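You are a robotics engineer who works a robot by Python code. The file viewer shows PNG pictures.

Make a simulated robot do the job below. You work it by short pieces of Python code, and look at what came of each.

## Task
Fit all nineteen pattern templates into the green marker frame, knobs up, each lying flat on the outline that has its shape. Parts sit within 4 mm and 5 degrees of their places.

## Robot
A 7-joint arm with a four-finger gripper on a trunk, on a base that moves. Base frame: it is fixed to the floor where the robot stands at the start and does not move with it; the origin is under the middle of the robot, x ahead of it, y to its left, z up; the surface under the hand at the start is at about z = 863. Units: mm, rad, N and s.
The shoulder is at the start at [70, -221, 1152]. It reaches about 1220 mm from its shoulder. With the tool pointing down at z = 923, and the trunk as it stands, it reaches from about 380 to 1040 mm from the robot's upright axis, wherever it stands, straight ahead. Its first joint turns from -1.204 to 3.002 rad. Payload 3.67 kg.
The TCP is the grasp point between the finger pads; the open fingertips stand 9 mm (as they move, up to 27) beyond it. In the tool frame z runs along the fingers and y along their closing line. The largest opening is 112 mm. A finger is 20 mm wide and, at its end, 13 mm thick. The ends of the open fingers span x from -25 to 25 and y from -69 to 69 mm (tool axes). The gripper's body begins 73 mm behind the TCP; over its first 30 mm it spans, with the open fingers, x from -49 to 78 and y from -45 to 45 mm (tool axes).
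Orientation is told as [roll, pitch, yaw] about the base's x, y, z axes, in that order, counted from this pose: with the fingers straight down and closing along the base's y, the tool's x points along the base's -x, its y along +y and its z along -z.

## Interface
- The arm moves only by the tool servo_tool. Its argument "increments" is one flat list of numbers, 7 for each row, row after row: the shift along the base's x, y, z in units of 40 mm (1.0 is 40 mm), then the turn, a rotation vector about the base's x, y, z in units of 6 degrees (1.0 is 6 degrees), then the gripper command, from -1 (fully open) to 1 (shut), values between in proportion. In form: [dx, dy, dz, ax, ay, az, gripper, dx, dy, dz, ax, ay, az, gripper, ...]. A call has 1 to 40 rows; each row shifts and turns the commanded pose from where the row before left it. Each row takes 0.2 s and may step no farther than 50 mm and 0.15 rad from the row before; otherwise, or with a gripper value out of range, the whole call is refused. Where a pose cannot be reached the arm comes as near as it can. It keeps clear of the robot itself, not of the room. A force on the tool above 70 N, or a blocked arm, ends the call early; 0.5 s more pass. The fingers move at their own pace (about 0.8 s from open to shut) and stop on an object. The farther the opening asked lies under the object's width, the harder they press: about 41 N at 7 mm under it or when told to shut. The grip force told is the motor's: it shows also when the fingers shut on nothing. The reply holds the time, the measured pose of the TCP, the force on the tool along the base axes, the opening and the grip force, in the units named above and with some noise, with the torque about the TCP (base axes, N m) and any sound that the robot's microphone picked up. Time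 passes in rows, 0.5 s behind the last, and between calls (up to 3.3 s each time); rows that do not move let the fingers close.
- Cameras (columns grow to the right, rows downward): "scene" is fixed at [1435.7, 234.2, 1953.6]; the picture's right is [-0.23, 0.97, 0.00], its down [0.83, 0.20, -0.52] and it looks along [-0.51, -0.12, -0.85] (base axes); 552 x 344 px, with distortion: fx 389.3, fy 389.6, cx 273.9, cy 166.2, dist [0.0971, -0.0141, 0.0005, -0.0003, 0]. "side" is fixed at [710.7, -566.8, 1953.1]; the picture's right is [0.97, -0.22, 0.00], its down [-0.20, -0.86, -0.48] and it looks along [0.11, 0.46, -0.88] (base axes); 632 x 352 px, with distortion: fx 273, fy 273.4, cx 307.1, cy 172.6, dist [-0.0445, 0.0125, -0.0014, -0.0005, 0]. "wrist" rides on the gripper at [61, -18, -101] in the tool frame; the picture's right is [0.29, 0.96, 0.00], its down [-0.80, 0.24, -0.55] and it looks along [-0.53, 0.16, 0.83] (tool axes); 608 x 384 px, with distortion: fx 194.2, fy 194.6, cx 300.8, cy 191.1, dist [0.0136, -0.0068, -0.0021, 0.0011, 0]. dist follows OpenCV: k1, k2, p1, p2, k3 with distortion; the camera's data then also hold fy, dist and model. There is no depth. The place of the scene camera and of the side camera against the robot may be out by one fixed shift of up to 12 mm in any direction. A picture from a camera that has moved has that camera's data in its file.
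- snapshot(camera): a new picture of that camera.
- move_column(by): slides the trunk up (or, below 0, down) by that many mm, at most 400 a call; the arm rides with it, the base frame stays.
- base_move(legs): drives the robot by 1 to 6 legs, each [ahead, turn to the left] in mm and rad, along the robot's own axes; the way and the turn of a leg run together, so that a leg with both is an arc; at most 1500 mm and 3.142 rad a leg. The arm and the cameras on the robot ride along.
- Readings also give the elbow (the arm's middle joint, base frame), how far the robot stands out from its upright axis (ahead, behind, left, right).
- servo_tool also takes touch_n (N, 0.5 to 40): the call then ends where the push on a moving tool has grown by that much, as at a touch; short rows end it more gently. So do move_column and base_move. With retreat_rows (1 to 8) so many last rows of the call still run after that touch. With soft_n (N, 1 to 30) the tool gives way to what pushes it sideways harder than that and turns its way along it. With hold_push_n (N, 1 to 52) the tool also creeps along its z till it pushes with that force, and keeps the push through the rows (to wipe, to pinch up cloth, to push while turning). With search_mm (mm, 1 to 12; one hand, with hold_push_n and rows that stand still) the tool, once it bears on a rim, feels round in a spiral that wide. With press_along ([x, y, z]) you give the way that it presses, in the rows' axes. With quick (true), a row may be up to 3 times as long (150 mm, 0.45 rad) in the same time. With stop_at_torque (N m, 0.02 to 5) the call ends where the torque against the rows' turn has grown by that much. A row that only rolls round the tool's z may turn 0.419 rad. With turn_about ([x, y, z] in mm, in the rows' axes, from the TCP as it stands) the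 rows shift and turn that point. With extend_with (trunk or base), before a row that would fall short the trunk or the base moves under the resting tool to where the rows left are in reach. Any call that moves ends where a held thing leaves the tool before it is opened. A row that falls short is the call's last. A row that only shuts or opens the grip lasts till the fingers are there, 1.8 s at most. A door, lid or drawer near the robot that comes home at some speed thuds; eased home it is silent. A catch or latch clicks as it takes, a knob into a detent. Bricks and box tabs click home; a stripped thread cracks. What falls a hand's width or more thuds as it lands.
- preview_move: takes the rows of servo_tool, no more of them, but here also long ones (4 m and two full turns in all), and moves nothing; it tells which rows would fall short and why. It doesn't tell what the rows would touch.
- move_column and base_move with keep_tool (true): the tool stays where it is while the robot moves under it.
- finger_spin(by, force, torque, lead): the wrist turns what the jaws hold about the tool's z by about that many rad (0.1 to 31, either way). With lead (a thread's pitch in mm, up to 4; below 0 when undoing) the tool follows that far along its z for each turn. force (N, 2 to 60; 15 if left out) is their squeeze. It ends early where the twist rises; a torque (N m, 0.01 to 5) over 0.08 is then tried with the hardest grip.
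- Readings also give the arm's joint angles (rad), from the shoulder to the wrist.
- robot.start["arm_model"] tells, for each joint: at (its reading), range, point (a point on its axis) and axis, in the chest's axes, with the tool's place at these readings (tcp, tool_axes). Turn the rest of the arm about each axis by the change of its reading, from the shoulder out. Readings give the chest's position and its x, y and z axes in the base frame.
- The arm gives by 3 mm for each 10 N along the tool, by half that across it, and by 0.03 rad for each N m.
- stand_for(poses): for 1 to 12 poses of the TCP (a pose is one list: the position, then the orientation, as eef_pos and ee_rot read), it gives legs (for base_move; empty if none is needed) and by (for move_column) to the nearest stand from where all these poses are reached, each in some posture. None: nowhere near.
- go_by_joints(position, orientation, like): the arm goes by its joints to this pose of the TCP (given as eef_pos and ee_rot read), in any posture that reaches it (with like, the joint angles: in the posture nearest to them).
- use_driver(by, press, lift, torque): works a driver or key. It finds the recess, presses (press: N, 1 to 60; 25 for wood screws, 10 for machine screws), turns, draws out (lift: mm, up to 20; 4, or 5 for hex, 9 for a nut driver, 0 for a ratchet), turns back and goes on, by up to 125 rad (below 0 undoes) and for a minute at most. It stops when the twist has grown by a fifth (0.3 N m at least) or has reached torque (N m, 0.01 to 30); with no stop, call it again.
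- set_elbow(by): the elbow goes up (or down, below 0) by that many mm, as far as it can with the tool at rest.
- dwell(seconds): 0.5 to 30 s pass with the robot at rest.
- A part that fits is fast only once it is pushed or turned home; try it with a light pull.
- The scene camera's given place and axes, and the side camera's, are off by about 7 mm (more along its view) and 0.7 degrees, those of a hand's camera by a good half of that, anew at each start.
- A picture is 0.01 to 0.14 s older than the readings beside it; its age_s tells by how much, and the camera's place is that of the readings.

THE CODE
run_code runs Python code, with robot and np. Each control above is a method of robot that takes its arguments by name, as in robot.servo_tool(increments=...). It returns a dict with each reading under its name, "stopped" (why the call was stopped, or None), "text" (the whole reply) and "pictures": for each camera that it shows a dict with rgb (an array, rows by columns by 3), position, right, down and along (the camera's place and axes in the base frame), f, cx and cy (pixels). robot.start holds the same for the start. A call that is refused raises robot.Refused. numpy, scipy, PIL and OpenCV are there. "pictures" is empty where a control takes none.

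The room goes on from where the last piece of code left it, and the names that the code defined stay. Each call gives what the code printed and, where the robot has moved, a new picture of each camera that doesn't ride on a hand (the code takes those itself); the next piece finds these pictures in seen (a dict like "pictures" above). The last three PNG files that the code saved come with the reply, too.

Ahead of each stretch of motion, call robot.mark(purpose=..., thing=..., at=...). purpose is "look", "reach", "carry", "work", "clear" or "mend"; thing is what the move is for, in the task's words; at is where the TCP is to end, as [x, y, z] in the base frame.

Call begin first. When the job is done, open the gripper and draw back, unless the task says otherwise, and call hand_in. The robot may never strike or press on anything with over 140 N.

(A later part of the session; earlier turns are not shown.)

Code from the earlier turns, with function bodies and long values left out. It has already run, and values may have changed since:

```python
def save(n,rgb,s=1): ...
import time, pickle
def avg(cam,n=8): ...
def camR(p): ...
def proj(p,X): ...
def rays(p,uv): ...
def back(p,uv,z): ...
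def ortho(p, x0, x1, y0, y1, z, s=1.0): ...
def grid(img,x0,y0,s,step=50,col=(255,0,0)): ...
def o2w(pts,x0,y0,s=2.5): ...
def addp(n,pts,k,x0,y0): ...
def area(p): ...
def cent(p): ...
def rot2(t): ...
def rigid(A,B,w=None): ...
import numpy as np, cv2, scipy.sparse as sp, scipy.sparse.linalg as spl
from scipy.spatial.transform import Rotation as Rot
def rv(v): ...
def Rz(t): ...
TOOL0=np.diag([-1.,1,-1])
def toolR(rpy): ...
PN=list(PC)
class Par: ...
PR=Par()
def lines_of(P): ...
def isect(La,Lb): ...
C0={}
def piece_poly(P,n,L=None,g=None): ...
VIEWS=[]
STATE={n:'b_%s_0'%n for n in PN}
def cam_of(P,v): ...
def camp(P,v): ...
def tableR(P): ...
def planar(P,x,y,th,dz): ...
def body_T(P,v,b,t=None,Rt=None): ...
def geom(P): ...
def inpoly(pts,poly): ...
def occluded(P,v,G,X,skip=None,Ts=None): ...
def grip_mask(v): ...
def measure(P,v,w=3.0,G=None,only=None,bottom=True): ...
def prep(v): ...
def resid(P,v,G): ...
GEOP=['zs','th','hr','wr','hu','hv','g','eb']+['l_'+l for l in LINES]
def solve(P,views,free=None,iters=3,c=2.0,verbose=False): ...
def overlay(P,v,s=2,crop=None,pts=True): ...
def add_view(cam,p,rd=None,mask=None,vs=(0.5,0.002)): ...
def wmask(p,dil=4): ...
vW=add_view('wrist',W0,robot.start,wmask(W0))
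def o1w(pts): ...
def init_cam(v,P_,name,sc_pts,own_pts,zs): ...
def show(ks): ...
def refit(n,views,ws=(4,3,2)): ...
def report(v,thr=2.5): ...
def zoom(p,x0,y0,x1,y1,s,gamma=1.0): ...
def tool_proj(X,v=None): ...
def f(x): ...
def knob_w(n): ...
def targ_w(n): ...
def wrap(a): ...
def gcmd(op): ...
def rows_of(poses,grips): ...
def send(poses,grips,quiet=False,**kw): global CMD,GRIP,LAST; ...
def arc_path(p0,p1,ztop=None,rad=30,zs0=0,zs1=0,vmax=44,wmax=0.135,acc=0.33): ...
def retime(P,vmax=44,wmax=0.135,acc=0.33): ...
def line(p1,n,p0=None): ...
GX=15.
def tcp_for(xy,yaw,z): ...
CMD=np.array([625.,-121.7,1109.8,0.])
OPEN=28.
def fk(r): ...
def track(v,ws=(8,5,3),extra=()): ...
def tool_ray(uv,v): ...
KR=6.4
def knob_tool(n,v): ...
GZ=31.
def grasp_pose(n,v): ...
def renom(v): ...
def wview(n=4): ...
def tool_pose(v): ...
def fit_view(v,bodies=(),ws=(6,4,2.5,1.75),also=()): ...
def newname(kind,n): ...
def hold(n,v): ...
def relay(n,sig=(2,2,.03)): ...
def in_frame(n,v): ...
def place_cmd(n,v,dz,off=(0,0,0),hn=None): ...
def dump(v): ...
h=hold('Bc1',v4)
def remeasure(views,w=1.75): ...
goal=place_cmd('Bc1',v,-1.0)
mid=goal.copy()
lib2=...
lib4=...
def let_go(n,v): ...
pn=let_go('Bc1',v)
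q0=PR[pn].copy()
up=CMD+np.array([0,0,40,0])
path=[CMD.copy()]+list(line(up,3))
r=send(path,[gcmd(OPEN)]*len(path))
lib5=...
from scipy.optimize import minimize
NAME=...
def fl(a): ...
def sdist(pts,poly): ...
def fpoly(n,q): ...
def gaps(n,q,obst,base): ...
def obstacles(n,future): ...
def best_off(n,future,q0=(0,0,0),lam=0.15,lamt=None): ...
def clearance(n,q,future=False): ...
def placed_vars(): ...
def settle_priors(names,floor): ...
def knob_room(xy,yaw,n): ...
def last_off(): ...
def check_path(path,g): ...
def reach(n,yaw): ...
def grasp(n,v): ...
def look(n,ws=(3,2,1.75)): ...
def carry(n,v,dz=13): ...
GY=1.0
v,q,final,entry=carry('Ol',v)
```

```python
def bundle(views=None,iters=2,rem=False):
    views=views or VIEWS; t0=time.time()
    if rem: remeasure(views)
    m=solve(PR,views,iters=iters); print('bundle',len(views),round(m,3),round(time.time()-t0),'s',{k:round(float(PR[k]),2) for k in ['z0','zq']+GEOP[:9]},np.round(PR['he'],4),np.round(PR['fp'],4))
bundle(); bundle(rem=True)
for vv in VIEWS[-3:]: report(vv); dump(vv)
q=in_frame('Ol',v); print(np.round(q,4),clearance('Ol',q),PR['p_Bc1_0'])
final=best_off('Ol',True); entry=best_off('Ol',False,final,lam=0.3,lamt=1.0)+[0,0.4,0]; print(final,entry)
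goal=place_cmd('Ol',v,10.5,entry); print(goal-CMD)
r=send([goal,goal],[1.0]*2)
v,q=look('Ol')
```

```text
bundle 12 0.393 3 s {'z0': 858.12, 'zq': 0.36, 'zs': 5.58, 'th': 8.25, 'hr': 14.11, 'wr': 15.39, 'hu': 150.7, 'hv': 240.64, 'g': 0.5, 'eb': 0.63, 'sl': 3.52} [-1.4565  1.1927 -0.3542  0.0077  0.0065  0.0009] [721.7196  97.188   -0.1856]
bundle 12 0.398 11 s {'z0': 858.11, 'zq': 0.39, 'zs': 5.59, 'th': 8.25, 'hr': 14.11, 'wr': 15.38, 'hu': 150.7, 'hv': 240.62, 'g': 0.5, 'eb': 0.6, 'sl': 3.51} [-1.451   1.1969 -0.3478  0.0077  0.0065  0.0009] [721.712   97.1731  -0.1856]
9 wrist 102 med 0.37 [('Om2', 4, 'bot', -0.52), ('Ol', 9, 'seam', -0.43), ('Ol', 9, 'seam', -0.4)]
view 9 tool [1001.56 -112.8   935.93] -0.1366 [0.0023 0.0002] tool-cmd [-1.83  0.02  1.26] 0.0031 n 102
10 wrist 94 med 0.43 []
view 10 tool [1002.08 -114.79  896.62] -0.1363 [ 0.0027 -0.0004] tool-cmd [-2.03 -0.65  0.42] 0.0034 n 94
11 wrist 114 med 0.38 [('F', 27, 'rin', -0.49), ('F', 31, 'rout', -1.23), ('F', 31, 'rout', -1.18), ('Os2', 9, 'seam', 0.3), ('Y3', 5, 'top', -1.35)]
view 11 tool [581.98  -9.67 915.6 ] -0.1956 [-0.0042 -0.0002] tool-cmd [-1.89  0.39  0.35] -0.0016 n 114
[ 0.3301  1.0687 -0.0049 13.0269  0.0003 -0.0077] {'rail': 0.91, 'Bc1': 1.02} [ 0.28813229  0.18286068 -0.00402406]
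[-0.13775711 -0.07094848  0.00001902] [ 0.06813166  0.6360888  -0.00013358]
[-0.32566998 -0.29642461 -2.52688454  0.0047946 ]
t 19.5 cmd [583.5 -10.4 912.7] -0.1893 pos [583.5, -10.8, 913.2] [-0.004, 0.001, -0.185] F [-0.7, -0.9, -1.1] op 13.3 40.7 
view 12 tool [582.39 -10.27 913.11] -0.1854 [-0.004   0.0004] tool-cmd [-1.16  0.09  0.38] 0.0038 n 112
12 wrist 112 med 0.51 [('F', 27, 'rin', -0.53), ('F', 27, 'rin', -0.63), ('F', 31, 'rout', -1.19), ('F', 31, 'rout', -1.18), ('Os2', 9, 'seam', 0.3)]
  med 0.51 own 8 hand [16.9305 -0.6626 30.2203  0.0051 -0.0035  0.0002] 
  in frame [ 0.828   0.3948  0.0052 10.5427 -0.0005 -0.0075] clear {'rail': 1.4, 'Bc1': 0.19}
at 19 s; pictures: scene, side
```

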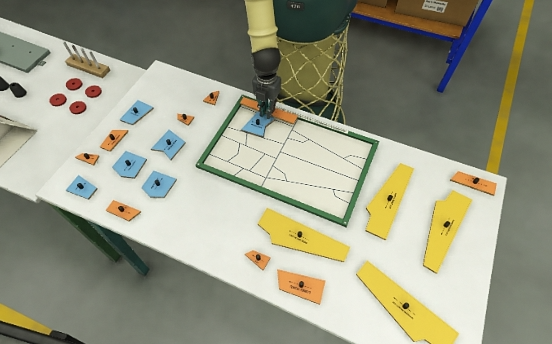

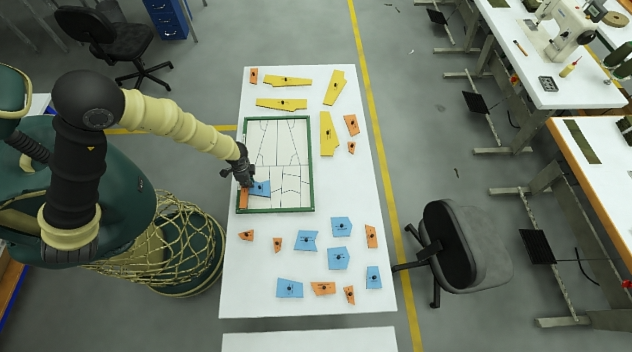

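```python
for vv in VIEWS[2:]:
    p,R=fk(vv['rd']); e=Rot.from_matrix(R@TOOL0).as_euler('xyz'); tp,tl=tool_pose(vv)
    print(vv['id'],np.round(vv['cmd'],3),'q',vv['rd']['joint angles'],'\n     fk-cmd',np.round(p-vv['cmd'][:3],1),np.round([e[0],e[1],e[2]-vv['cmd'][3]],4),' vis-cmd',np.round(tp[:3]-vv['cmd'][:3],1),np.round([tl[0],tl[1],tp[3]-vv['cmd'][3]],4),'rd',np.round(np.array(vv['rd']['ee_rot'])-[0,0,vv['cmd'][3]],4), vv['rd']['chest position'])
```

```text
2 [ 625.  -121.7 1109.8    0. ] q [2.813, 0.075, 0.264, 2.03, -0.209, -0.822, 0.37] 
     fk-cmd [-1.8  1.5  0.6] [0.0006 0.0006 0.0017]  vis-cmd [-1.2  0.5  1. ] [-0.0008  0.0004  0.0003] rd [-0.001  0.001  0.   ] [-0.4, 0.7, 1152.5]
3 [ 553.496 -363.002  940.      -0.611] q [2.674, 0.211, -0.213, 2.241, -0.215, -0.405, 0.52] 
     fk-cmd [-2.   0.6  1. ] [0.0034 0.     0.0027]  vis-cmd [-1.5 -0.3  0.5] [0.0034 0.0004 0.0022] rd [0.003  0.     0.0009] [-0.4, 0.8, 1152.8]
4 [ 553.532 -361.047  897.189   -0.611] q [2.587, 0.215, -0.204, 2.241, -0.213, -0.319, 0.524] 
     fk-cmd [-2.   1.6  1.6] [0.0049 0.0002 0.0024]  vis-cmd [-1.5  0.2  0.4] [0.0048 0.0021 0.0027] rd [0.004  0.     0.0009] [-0.4, 0.5, 1152.8]
5 [641.441 -28.243 914.561   0.202] q [2.477, -0.082, 0.346, 2.0, -0.302, -0.508, 0.387] 
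     fk-cmd [-2.1  2.5  0.2] [0.0036 0.002  0.0004]  vis-cmd [-1.5  0.8 -0. ] [ 0.0022  0.0022 -0.    ] rd [ 0.004   0.002  -0.0002] [-0.4, 0.8, 1152.8]
6 [643.587 -32.067 905.861   0.161] q [2.464, -0.086, 0.332, 1.997, -0.291, -0.496, 0.405] 
     fk-cmd [-2.1  1.5  0.5] [0.004  0.004  0.0046]  vis-cmd [-1.   0.3  0.9] [0.003  0.0024 0.0049] rd [0.005  0.001  0.0047] [-0.4, 0.7, 1152.8]
7 [643.085 -31.57  901.065   0.157] q [2.459, -0.091, 0.33, 1.995, -0.288, -0.49, 0.412] 
     fk-cmd [-1.1  2.   2.2] [0.0035 0.0026 0.0006]  vis-cmd [-0.8  0.5  2.5] [0.0026 0.0032 0.0004] rd [0.004 0.003 0.   ] [-0.6, 0.8, 1152.8]
8 [643.085 -31.57  941.065   0.157] q [2.52, -0.066, 0.346, 1.998, -0.274, -0.552, 0.4] 
     fk-cmd [-0.9  0.9  1.2] [ 0.0049  0.0017 -0.0013]  vis-cmd [-1.2 -0.   0.6] [0.0029 0.0019 0.0003] rd [0.004 0.002 0.   ] [-0.4, 0.8, 1152.7]
9 [1003.389 -112.818  934.667   -0.14 ] q [1.984, -0.031, 0.216, 0.866, -0.201, -1.133, 0.339] 
     fk-cmd [-1.7  0.9  1.6] [0.0031 0.0005 0.0028]  vis-cmd [-1.8  0.   1.3] [0.0023 0.0002 0.0031] rd [0.004  0.     0.0026] [-0.5, 0.9, 1152.6]
10 [1004.111 -114.136  896.205   -0.14 ] q [1.941, -0.033, 0.208, 0.862, -0.202, -1.091, 0.337] 
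     fk-cmd [-1.4  0.6  0.8] [ 0.0034 -0.0017  0.0031]  vis-cmd [-2.  -0.7  0.4] [ 0.0027 -0.0004  0.0034] rd [0.004  0.     0.0026] [-0.3, 0.8, 1152.5]
11 [583.875 -10.063 915.257  -0.194] q [2.562, -0.183, 0.351, 2.117, -0.112, -0.426, 0.689] 
     fk-cmd [-2.3  1.9  0.5] [-0.0024  0.0013 -0.0014]  vis-cmd [-1.9  0.4  0.3] [-0.0042 -0.0002 -0.0016] rd [-0.003   0.001  -0.0009] [-0.5, 1.2, 1152.7]
12 [583.55  -10.359 912.73   -0.189] q [2.559, -0.183, 0.349, 2.117, -0.117, -0.422, 0.682] 
     fk-cmd [-1.1  0.8  1.3] [-0.0026 -0.0004  0.0039]  vis-cmd [-1.2  0.1  0.4] [-0.004   0.0004  0.0038] rd [-0.004   0.001   0.0043] [-0.2, 0.7, 1152.7]
at 19 s; pictures: none, as the robot has not moved
```

```python
goal=place_cmd('Ol',v,9.6,entry); d=goal-CMD; print(d); d[[0,1,3]]*=0.7; goal=CMD+d
r=send([goal,goal],[1.0]*2)
v,q=look('Ol'); print(r['joint angles'])
```

```text
[-0.71517883  0.28746765 -0.94265161 -0.00535297]
t 19.9 cmd [583.  -10.2 911.8] -0.193 pos [582.5, -12.1, 911.6] [-0.001, 0.0, -0.196] F [-0.6, 0.7, -0.9] op 13.3 41.0 
view 13 tool [581.36 -10.77 911.94] -0.195 [-0.0035  0.0005] tool-cmd [-1.68 -0.62  0.15] -0.002 n 114
13 wrist 114 med 0.52 [('F', 31, 'rout', -1.25), ('F', 31, 'rout', -1.24)]
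  med 0.52 own 8 hand [16.9287 -0.6641 30.2207  0.0051 -0.0035  0.0002] 
  in frame [-0.0923 -0.1126 -0.0044  9.372  -0.0006 -0.007 ] clear {'rail': 0.55, 'Bc1': 1.41}
[2.557, -0.185, 0.347, 2.119, -0.113, -0.417, 0.688]
at 20 s; pictures: scene, side
```

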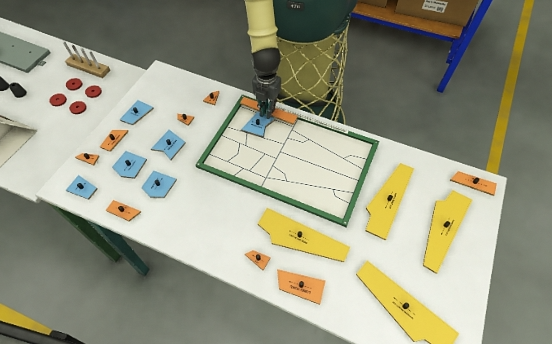

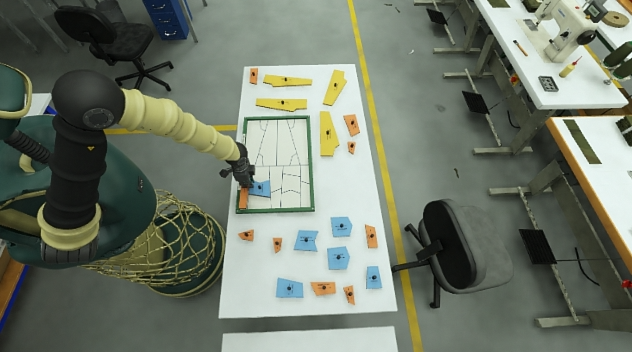

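```python
goal=CMD+np.array([0.1,0,-q[3]-0.8,0.0014])
r=send(list(line(goal,4))+[goal],[1.0]*5,touch_n=8)
v,q=look('Ol'); print(r['joint angles'],r['ft_torque'])
save('o2.png',overlay(PR,v,3,(0,0,608,300),pts=False))
```

```text
t 21.1 cmd [583.1 -10.2 901.6] -0.1916 pos [582.7, -9.3, 903.5] [0.001, 0.0, -0.194] F [-0.5, -0.2, 2.4] op 13.3 40.7 
view 14 tool [581.78 -10.22 902.71] -0.1945 [-0.0019  0.0002] tool-cmd [-1.37 -0.07  1.1 ] -0.0029 n 110
14 wrist 110 med 0.54 [('F', 31, 'rout', -1.29), ('F', 31, 'rout', -1.27), ('Os2', 9, 'seam', 0.29), ('Y3', 5, 'top', -1.13)]
  med 0.54 own 8 hand [16.9313 -0.5747 30.1888  0.005  -0.0007  0.0004] 
  in frame [ 0.2276  0.6344 -0.0039  0.1728 -0.0005 -0.0026] clear {'rail': 0.92, 'Bc1': 1.13}
[2.539, -0.192, 0.344, 2.117, -0.113, -0.401, 0.688] [0.01, 0.04, 0.02]
at 21 s; pictures: scene, side, o2.png
```

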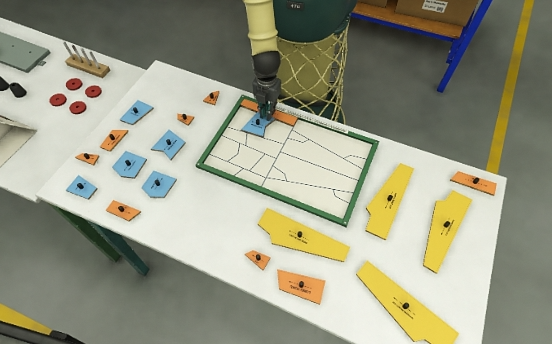

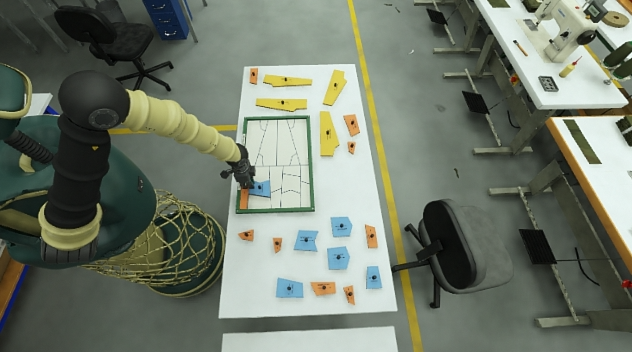

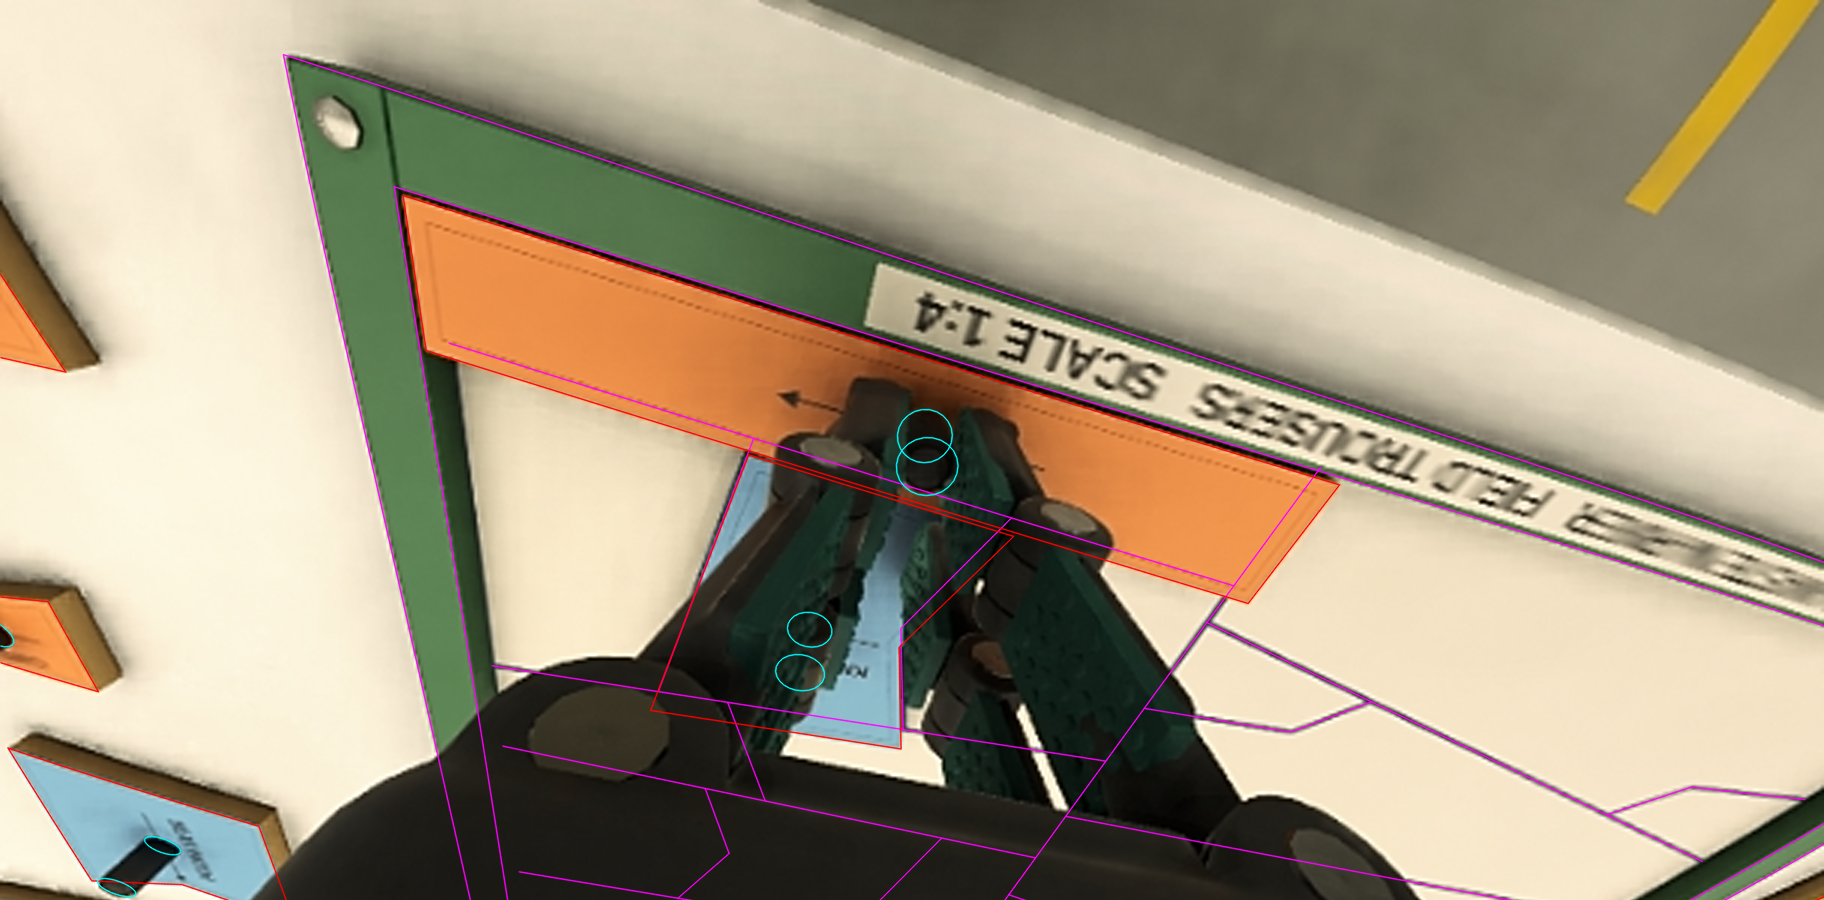

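```python
lib6=r'''
def nudge(n,v,q,tgt,dz=0.0,gy=0.6):
    goal=place_cmd(n,v,0,tgt); d=goal-CMD; d[2]=dz; d[3]*=gy; print('nudge',np.round(d,4))
    r=send([CMD+d]*2,[1.0]*2,touch_n=8); return look(n,ws=(2,1.75))
def release(n,v):
    pn=let_go(n,v); q0=PR[pn].copy(); up=CMD+np.array([0,0,38,0])
    robot.mark(purpose='clear',thing=NAME[n],at=fl(up))
    path=[CMD.copy()]+list(line(up,3)); r=send(path,[gcmd(OPEN)]*len(path)); assert not r['stopped']
    nb=[STATE[m] for m in obstacles(n,False)]; old={}
    for m in obstacles(n,False): old[m]=PR[STATE[m]].copy(); relay(m,(0.25,0.25,0.004))
    v=wview(); fit_view(v,[pn]+[STATE[m] for m in old],ws=(3,2,1.75)); dump(v); report(v)
    print('placed',n,np.round(q0,4),'->',np.round(PR[pn],4),clearance(n,PR[pn]),'| neighbours moved',{m:np.round(PR[STATE[m]]-o,3).tolist() for m,o in old.items()})
    settle_priors([pn]+[STATE[m] for m in old],[0.05,0.05,0.0007])
    save('o3.png',overlay(PR,v,3,(60,0,560,280),pts=False)); return v
'''
exec(lib6)
v,q=nudge('Ol',v,q,(-0.15,-0.2,0),dz=0.3)
v=release('Ol',v)
```

```text
nudge [-0.5149 -0.6854  0.3     0.0023]
t 21.7 cmd [582.6 -10.8 901.9] -0.1893 pos [581.8, -10.7, 902.4] [0.001, 0.001, -0.187] F [0.5, -0.2, 0.6] op 13.3 40.7 
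view 15 tool [581.22 -10.52 902.65] -0.1871 [-0.0015 -0.0001] tool-cmd [-1.42  0.32  0.73] 0.0022 n 112
15 wrist 112 med 0.46 [('F', 28, 'rout', -0.49), ('F', 31, 'rout', -1.33), ('F', 31, 'rout', -1.34), ('Os2', 9, 'seam', 0.4)]
  med 0.46 own 8 hand [16.912  -0.5813 30.2001  0.0032 -0.0007  0.0001] 
  in frame [-0.2407  0.1184  0.0017  0.0883  0.     -0.0021] clear {'rail': 0.69, 'Bc1': 1.37}
t 23.2 cmd [582.6 -10.8 939.9] -0.1893 pos [580.8, -10.7, 941.1] [0.001, 0.001, -0.187] F [0.2, 0.7, 0.2] op 27.6 0.0 
view 16 tool [580.56 -10.7  941.18] -0.187 [-0.0006 -0.0009] tool-cmd [-2.08  0.15  1.26] 0.0023 n 140
16 wrist 140 med 0.39 [('F', 31, 'rout', -1.13), ('F', 31, 'rout', -1.19), ('Bc1', 11, 'seam', 0.31), ('Os1', 1, 'top', 0.46), ('Os1', 1, 'top', 0.5), ('Os1', 9, 'seam', 0.28), ('Ol', 9, 'seam', -0.47), ('Ol', 9, 'seam', -0.49)]
placed Ol [-0.2407  0.1184  0.0017] -> [-0.1855 -0.0734  0.0023] {'rail': 0.68, 'Bc1': 1.55} | neighbours moved {'Bc1': [0.217, 0.049, 0.002]}
at 23 s; pictures: scene, side, o3.png
```

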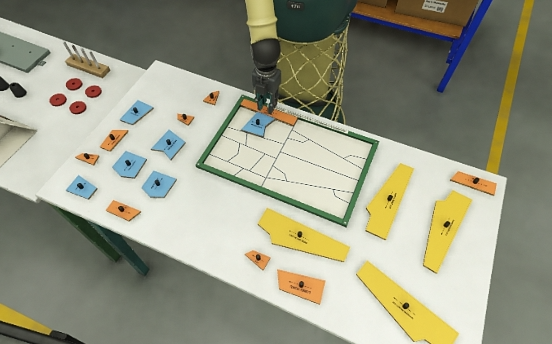

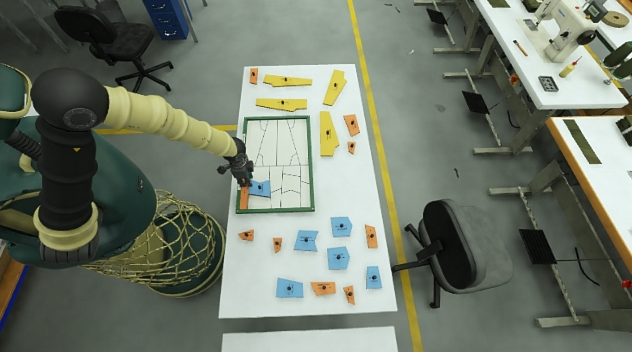

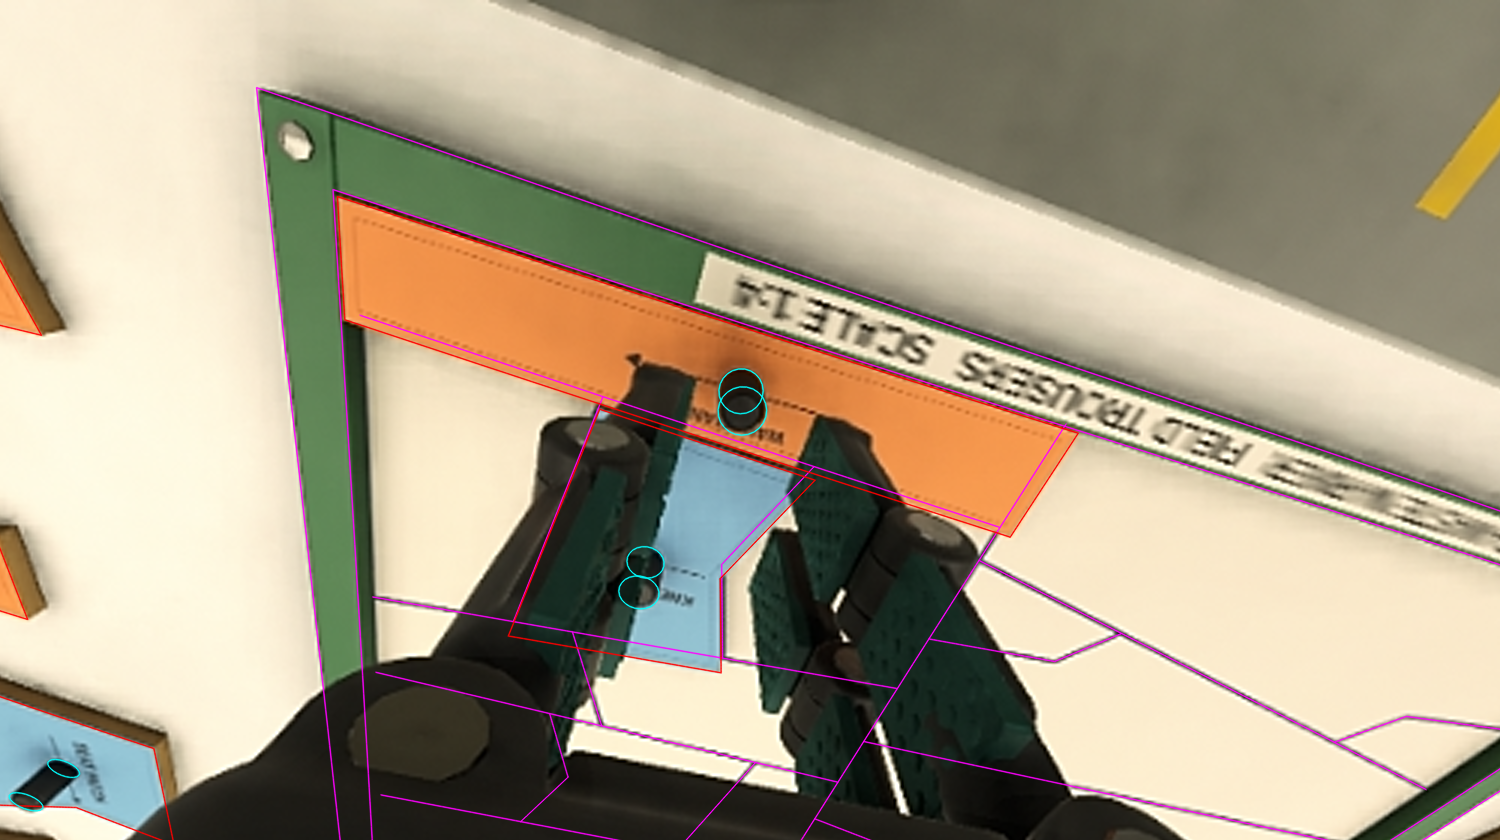

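```python
lib7=r'''
OFFS=[]
def off_now(v): return tool_pose(v)[0]-v['cmd']
def aim(n,v,dz,tgt):
    o=off_now(v); m=np.mean(OFFS[-6:],0) if OFFS else o; w=np.array([.4,.4,0,.6])
    return place_cmd(n,v,dz,tgt)+w*(o-m)
def worst(n,q,t): return float(np.linalg.norm(fpoly(n,q[:3])-fpoly(n,t),axis=1).max())
def insert(n,v,q,final,entry,need=0.55):
    OFFS.append(off_now(v))
    for k in range(4):
        c=min(clearance(n,q).values(),default=5)
        if c>=need: break
        g=aim(n,v,max(9.7,min(q[3],10.2)),entry); print('line up',np.round(g-CMD,4))
        r=send([g,g],[1.0]*2,touch_n=5); assert not r['stopped']
        v,q=look(n); OFFS.append(off_now(v))
    else: raise RuntimeError('not lined up')
    e=aim(n,v,q[3],entry); g=aim(n,v,-0.7,final); z0=CMD[2]; dzs=z0-g[2]
    a=CMD+(e-CMD)*0.5; a[2]=z0-0.25*dzs
    b=CMD+(e-CMD)*0.7; b[2]=z0-0.55*dzs
    c=g.copy(); c[2]=z0-0.85*dzs
    print('down',np.round(g-CMD,4))
    r=send([a,b,c,g,g],[1.0]*5,touch_n=7)
    v,q=look(n); print('  worst vertex',round(worst(n,q,final),2),'torque',r['ft_torque'])
    save('o2.png',overlay(PR,v,3,(0,0,608,300),pts=False))
    assert not r['stopped'] and abs(q[3])<1.0 and max(abs(q[4:6]))<0.025
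    return v,q
def finish(n,v,q,final,tol=0.75):
    if worst(n,q,final)>tol: v,q=nudge(n,v,q,final,dz=0.3)
    return release(n,v)
'''
exec(lib7)
OFFS=[off_now(VIEWS[i]) for i in(5,6,11,12,13)]
n='Bq1'
v=reach(n,np.radians(-12)); v=grasp(n,v); v,q,final,entry=carry(n,v,11.5)
```

```text
room pick (81.9, 'Om1')
t 26.4 cmd [ 690.7 -465.   934.1] -0.2094 pos [689.0, -465.4, 935.7] [0.002, 0.001, -0.208] F [0.0, -0.2, 1.1] op 27.6 0.1 
view 17 tool [ 689.94 -466.7   935.38] -0.2102 [0.0003 0.0019] tool-cmd [-0.77 -1.75  1.27] -0.0007 n 96
17 wrist 96 med 0.56 [('Os2', 7, 'bot', -0.47), ('Om1', 5, 'bot', -0.48), ('Os4', 3, 'top', -0.89)]
med 0.56 own edges 8 rms px 0.08 max 0.23 moved [-0.015 -0.156 -0.003] knob [16.5  1.4 69. ]
t 28.0 cmd [ 689.2 -464.2  896.1] -0.2094 pos [688.7, -465.5, 896.8] [0.001, 0.001, -0.21] F [0.2, -0.9, 0.3] op 13.3 41.0 
view 18 tool [ 688.11 -465.17  896.33] -0.2102 [-0.0006  0.0014] tool-cmd [-1.14 -0.94  0.26] -0.0007 n 80
18 wrist 80 med 0.67 [('F', 36, 'routb', 0.55), ('F', 36, 'routb', 0.49), ('Os2', 10, 'seam', 0.31), ('Bc2', 10, 'seam', 0.36)]
shift in grasp [ 0.534  0.424 -0.   ] knob [14.1  0.8 30. ]
final [ 0.0068  0.0223 -0.    ] {'rail': 1.13, 'Bc1': 1.19, 'Om1': 1.0, 'Ol': 0.95} entry [ 0.2995  0.0115 -0.0002] {'rail': 1.11, 'Bc1': 1.16, 'Ol': 1.23} room (27.2, 'Bc1')
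t 31.1 cmd [627.8 -97.7 913.6] -0.1572 pos [628.6, -97.3, 914.0] [-0.001, -0.001, -0.157] F [-0.1, 0.4, 0.4] op 13.3 40.4 
view 19 tool [627.44 -96.75 914.47] -0.1566 [-0.0033 -0.0006] tool-cmd [-0.34  0.96  0.92] 0.0006 n 138
19 wrist 138 med 0.68 [('F', 27, 'rin', 0.47), ('Os2', 6, 'bot', -0.6), ('Os2', 8, 'seam', -0.55), ('Os2', 8, 'seam', -0.69), ('Os2', 9, 'seam', 0.29), ('Ol', 9, 'seam', -0.34), ('Ol', 9, 'seam', -0.32)]
  med 0.68 own 4 hand [16.4047 -1.4494 29.917  -0.0286  0.0011 -0.0013] 
  in frame [ 0.7902  1.8263  0.0004 12.1998  0.002  -0.0021] clear {'rail': 2.92, 'Bc1': -0.47, 'Ol': 1.67}
at 31 s; pictures: scene, side, o1.png, o2.png
```

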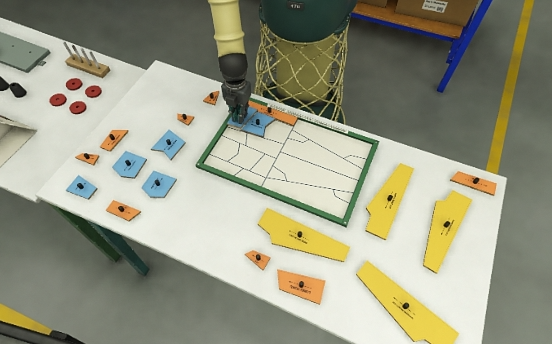

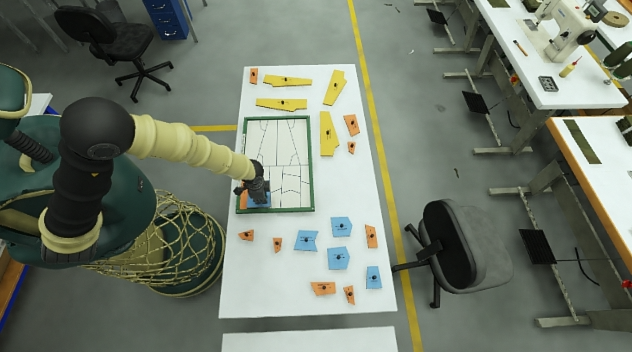

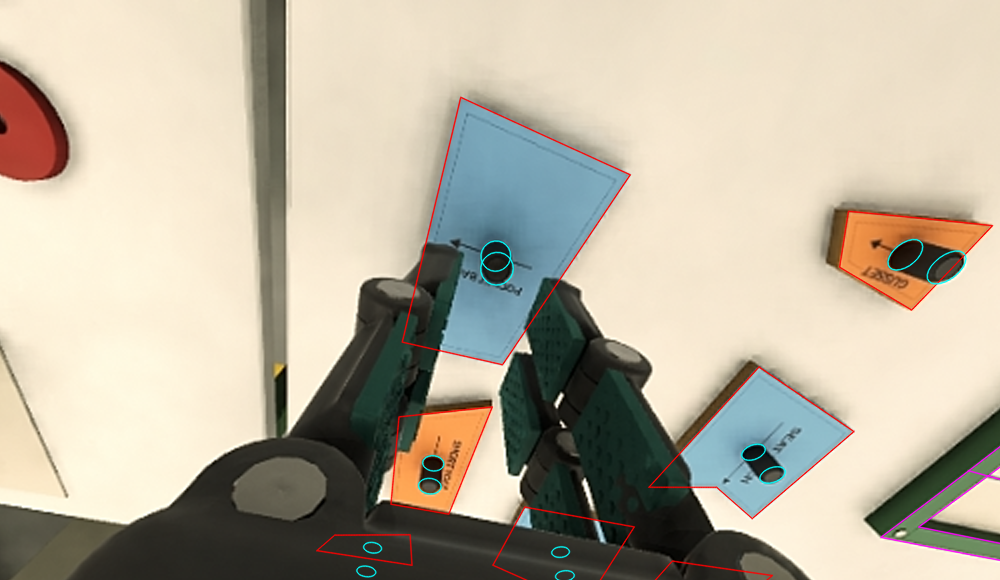

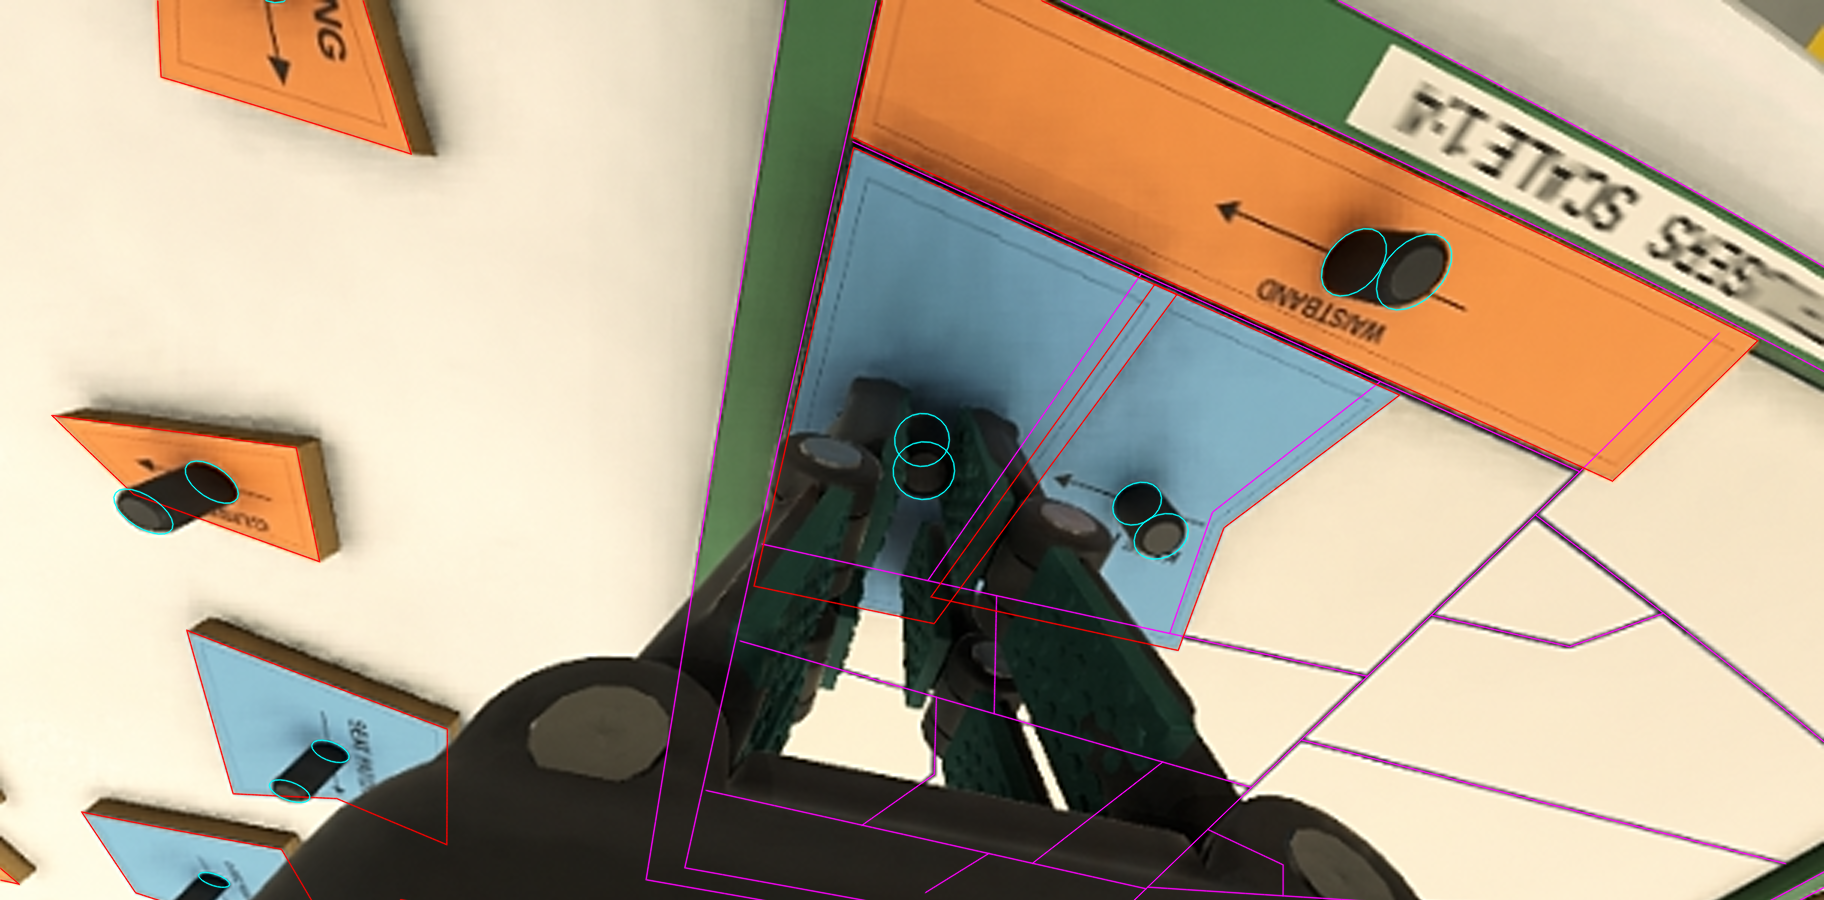

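```python
lib5=lib5.replace("v=wview(); h=STATE[n]; m=fit_view(v,[h],ws=ws); dump(v)","v=wview(); h=STATE[n]; m=fit_view(v,[h],ws=ws); hv_=[x for x in VIEWS if x['state'].get(n)==h][-3:]; fr={h}|{'v_%d'%x['id'] for x in hv_}; solve(PR,hv_,free=lambda k:k in fr,iters=2); dump(v)")
lib5=lib5.replace("goal=place_cmd(n,v,dz,entry); print('final'","goal=place_cmd(n,v,dz,entry)+(off_now(v)-np.mean(OFFS[-8:],0)); print('final'")
lib4=lib4.replace("[1,1,0.4,0.02,0.006,0.006]","[0.4,0.4,0.35,0.006,0.005,0.005]")
exec(lib4); exec(lib5)
def core(k=14):
    ws=[x for x in VIEWS if x['cam']=='wrist']; keep=[x for x in ws[:-k] if x.get('key') or x['op']>20 ] if len(ws)>k else []
    return VIEWS[:2]+keep+ws[-k:]
vW['op']=112.
bundle(core())
q=in_frame(n,v); print(np.round(q,4),clearance(n,q))
v,q=insert(n,v,q,final,entry)
v=finish(n,v,q,final)
```

```text
bundle 18 0.429 7 s {'z0': 858.1, 'zq': 0.3, 'zs': 5.58, 'th': 8.25, 'hr': 14.03, 'wr': 15.27, 'hu': 150.71, 'hv': 240.65, 'g': 0.52, 'eb': 0.59, 'sl': 3.5} [-1.3504  1.244  -0.2372  0.0078  0.006   0.0018] [722.0764  97.0131  -0.1865]
[ 0.7394  1.8712  0.0006 12.3747  0.0013 -0.002 ] {'rail': 2.96, 'Bc1': -0.58, 'Ol': 1.71}
line up [-0.3566 -1.5286 -2.1749 -0.0009]
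t 31.8 cmd [627.4 -99.2 911.4] -0.1581 pos [626.5, -98.8, 912.7] [-0.001, -0.001, -0.157] F [0.1, -0.9, -0.3] op 13.3 41.4 
view 20 tool [626.56 -98.73 912.56] -0.1566 [-0.0028  0.0003] tool-cmd [-0.86  0.52  1.18] 0.0015 n 138
20 wrist 138 med 0.46 [('Os1', 4, 'bot', -0.54), ('Os2', 6, 'bot', -0.48), ('Os2', 8, 'seam', -0.54), ('Os2', 8, 'seam', -0.83)]
  med 0.46 own 4 hand [16.4101 -1.4067 29.9063 -0.0297  0.0018 -0.0014] 
  in frame [ 0.0707 -0.1979  0.0002 10.4459  0.0011 -0.001 ] clear {'rail': 0.91, 'Bc1': 1.41, 'Ol': 1.11}
down [  0.0848   0.3275 -11.1459  -0.0001]
t 33.0 cmd [627.5 -98.9 900.2] -0.1582 pos [626.5, -98.5, 901.8] [-0.001, -0.001, -0.157] F [-0.1, 0.7, 4.2] op 13.3 41.0 
view 21 tool [626.44 -98.76 902.42] -0.1565 [-0.0023 -0.0001] tool-cmd [-1.07  0.15  2.19] 0.0017 n 132
21 wrist 132 med 0.51 [('F', 27, 'rin', 0.51), ('Os1', 4, 'bot', -0.55), ('Os1', 4, 'bot', -0.55), ('Os2', 6, 'bot', -0.47), ('Os2', 6, 'bot', -0.55), ('Os2', 8, 'seam', -0.62), ('Os2', 8, 'seam', -0.71), ('Bq2', 1, 'top', -0.62)]
  med 0.51 own 4 hand [16.4119 -1.4155 29.8767 -0.0298  0.0025 -0.0016] 
  in frame [-0.0302 -0.2551  0.0003  0.328   0.0018  0.0001] clear {'rail': 0.85, 'Bc1': 1.48, 'Ol': 1.01}
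  worst vertex 0.29 torque [-0.01, 0.03, 0.01]
t 34.5 cmd [627.5 -98.9 938.2] -0.1582 pos [624.7, -98.8, 939.1] [0.0, -0.001, -0.157] F [-0.2, -0.2, -0.1] op 27.3 0.0 
view 22 tool [625.89 -98.94 939.09] -0.1563 [-0.0016 -0.0006] tool-cmd [-1.62 -0.02  0.86] 0.0019 n 154
22 wrist 154 med 0.47 [('F', 31, 'rout', -1.41), ('F', 31, 'rout', -1.38), ('Os1', 10, 'seam', 0.27), ('Bq1', 10, 'seam', 0.41)]
placed Bq1 [-0.0302 -0.2551  0.0003] -> [-0.3538  0.4801 -0.0068] {'rail': 1.22, 'Bc1': 2.56, 'Ol': 0.46} | neighbours moved {'Bc1': [0.338, 1.829, -0.008], 'Ol': [-0.024, -0.242, 0.0]}
at 35 s; pictures: scene, side, o2.png, o3.png
```

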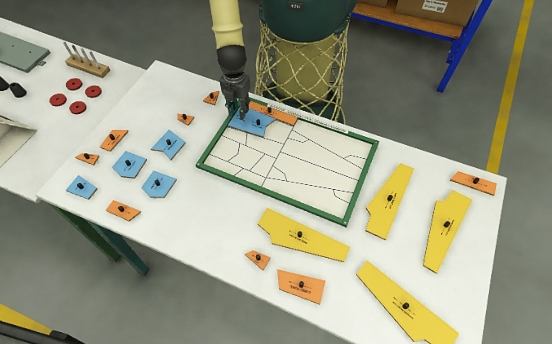

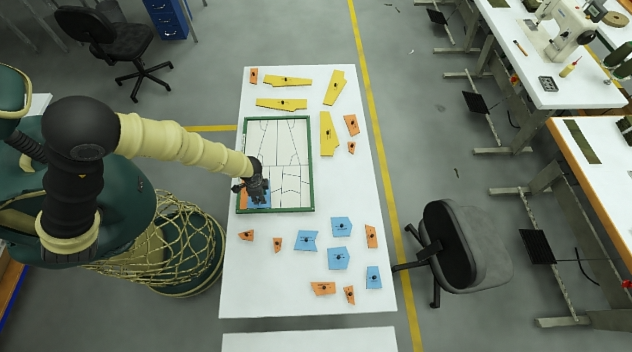

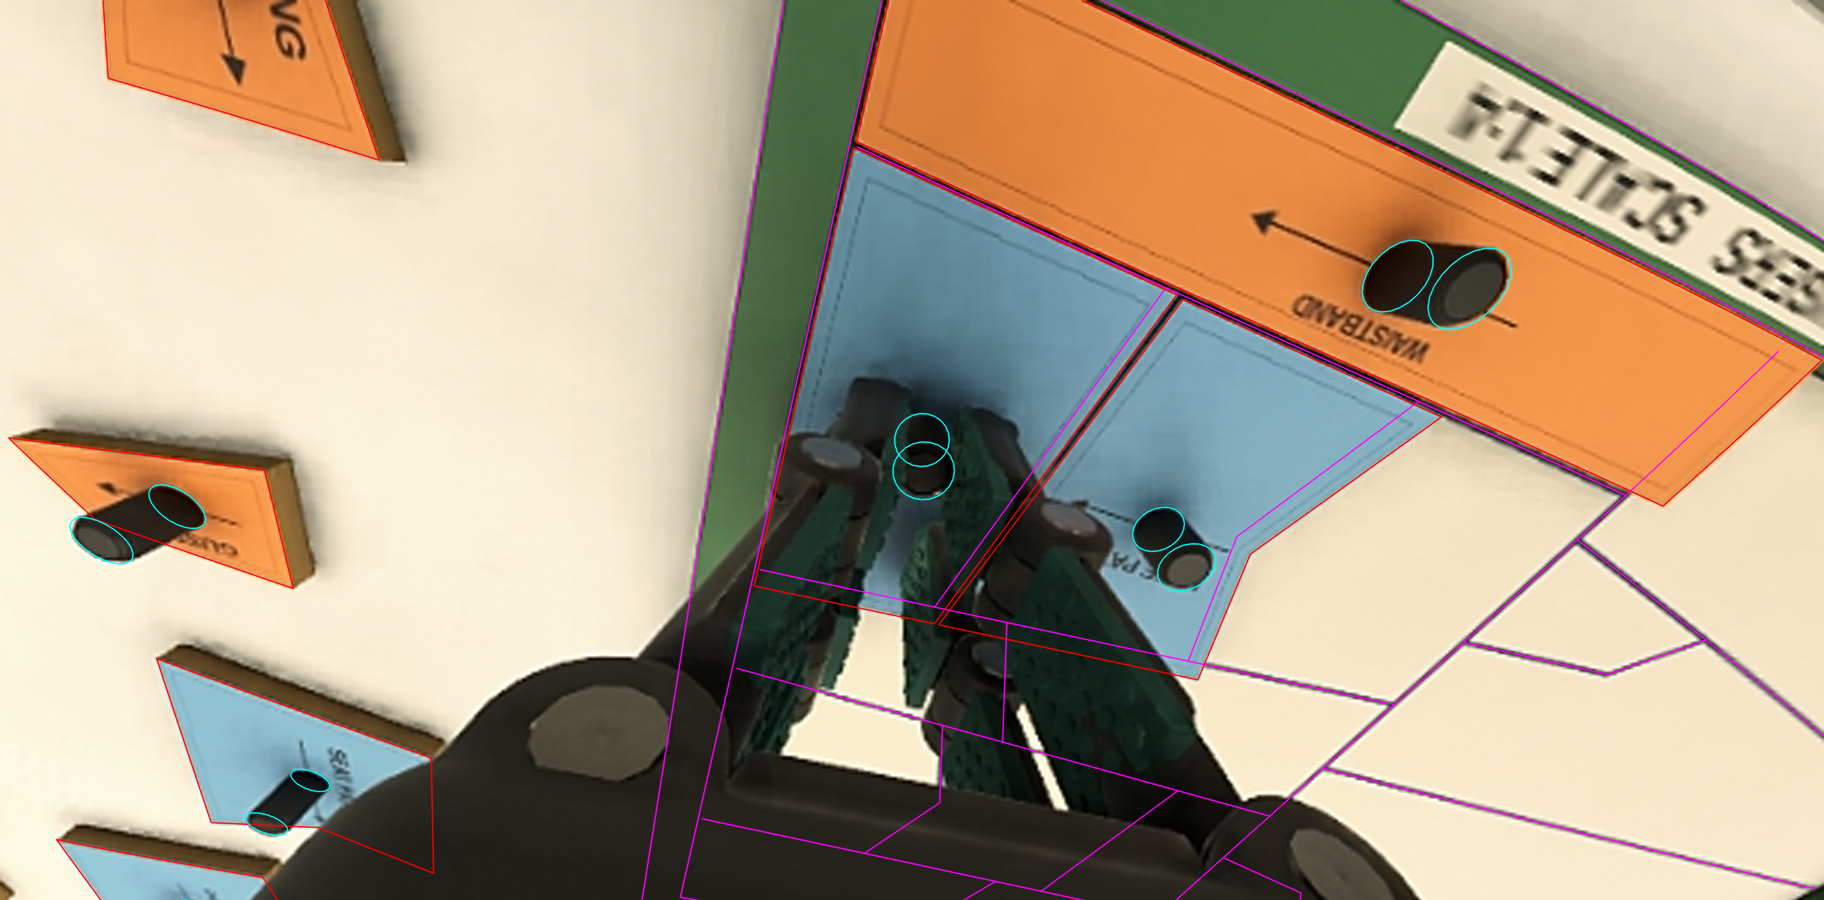

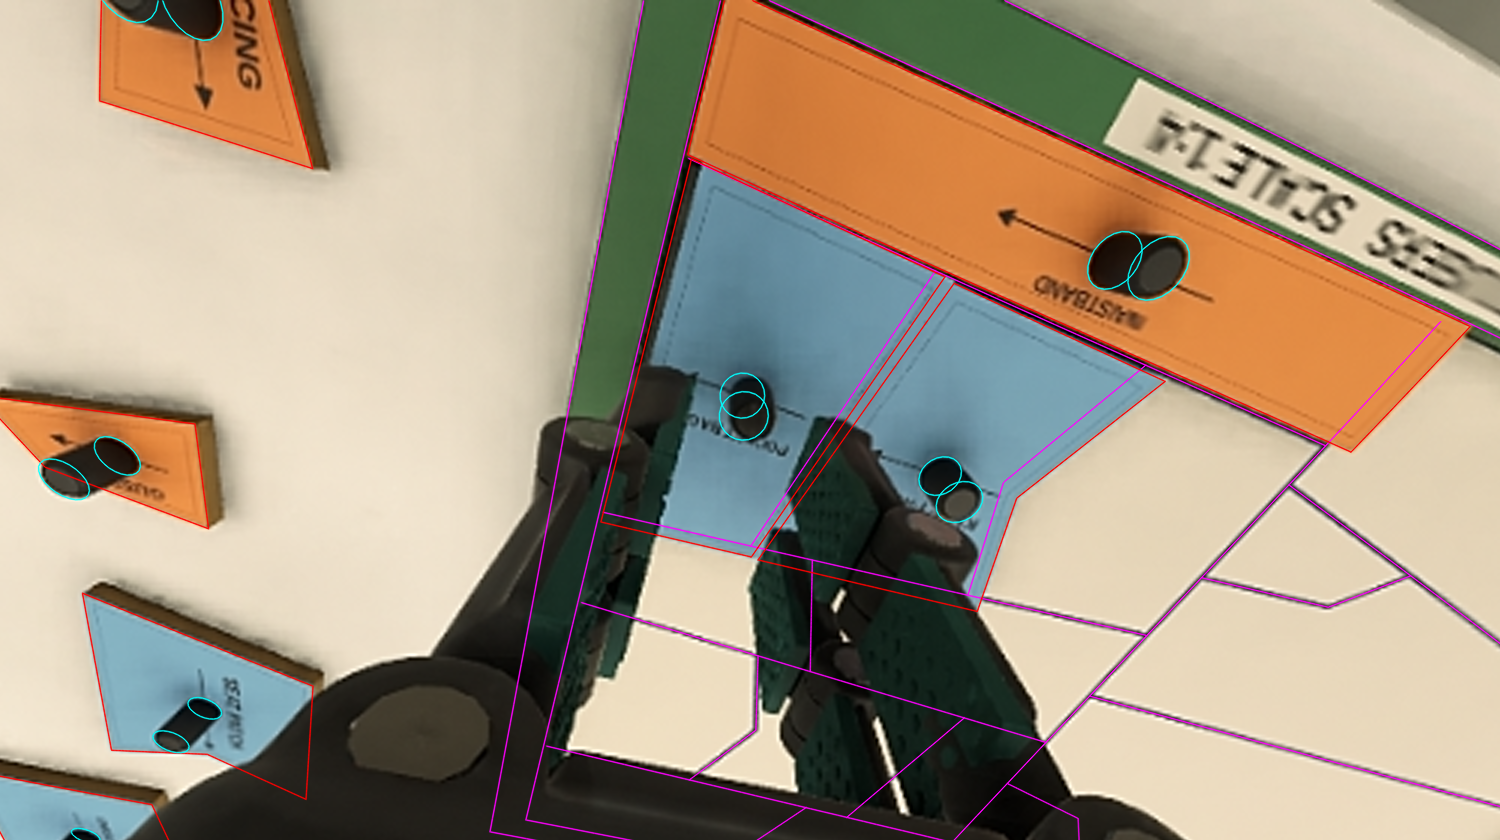

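```python
def refit_placed(v,names,guess=None,ws=(5,3,2,1.75)):
    bs=[v['state'][m] for m in names]
    for m,b in zip(names,bs): PR.add(b,PR[b] if guess is None or m not in guess else guess[m],[2,2,.03])
    fit_view(v,bs,ws=ws); report(v)
    for m,b in zip(names,bs): print(m,np.round(PR[b],4),'+-',np.round(PR.sd[b],3),len(v['ei'].get(m,[]))//2,clearance(m,PR[b]))
    settle_priors(bs,[0.05,0.05,0.0007])
refit_placed(v,['Bq1','Bc1','Ol'],dict(Bq1=[-0.3,3,0]))
save('o3.png',overlay(PR,v,5,(220,20,480,230),pts=False))
save('o1.png',zoom(VIEWS[21]['p'],255,105,365,245,8,0.55))
print(knob_tool('Bq1',VIEWS[21]))
for uv,x in(((303.3,130),25),((320.5,135.3),25),((307,173.7),-5),((300,193),-25)):
    c,d=tool_ray(uv,VIEWS[4]); print(np.round(c+d*(x-c[0])/d[0],1))
```

```text
22 wrist 156 med 0.43 [('F', 31, 'rout', -1.31), ('F', 31, 'rout', -1.34), ('Os1', 10, 'seam', 0.28)]
Bq1 [-0.396   3.1127 -0.0123] +- [0.047 0.102 0.002] 5 {'rail': 3.55, 'Bc1': 0.36, 'Ol': 0.19}
Bc1 [ 0.7461  2.3009 -0.0125] +- [0.055 0.067 0.002] 7 {'Bq1': 0.36, 'Ol': 1.61}
Ol [-0.3025 -0.2141  0.0027] +- [0.04  0.104 0.   ] 6 {'rail': 0.54, 'Bc1': 1.61, 'Bq1': 0.19}
[14.09003847  0.70729059 29.86773628]
[25.  -5.2 27. ]
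[25.   6.7 26.8]
[-5.   6.9 27.1]
[-25.    7.3  30.1]
at 35 s; pictures: o3.png, o1.png
```

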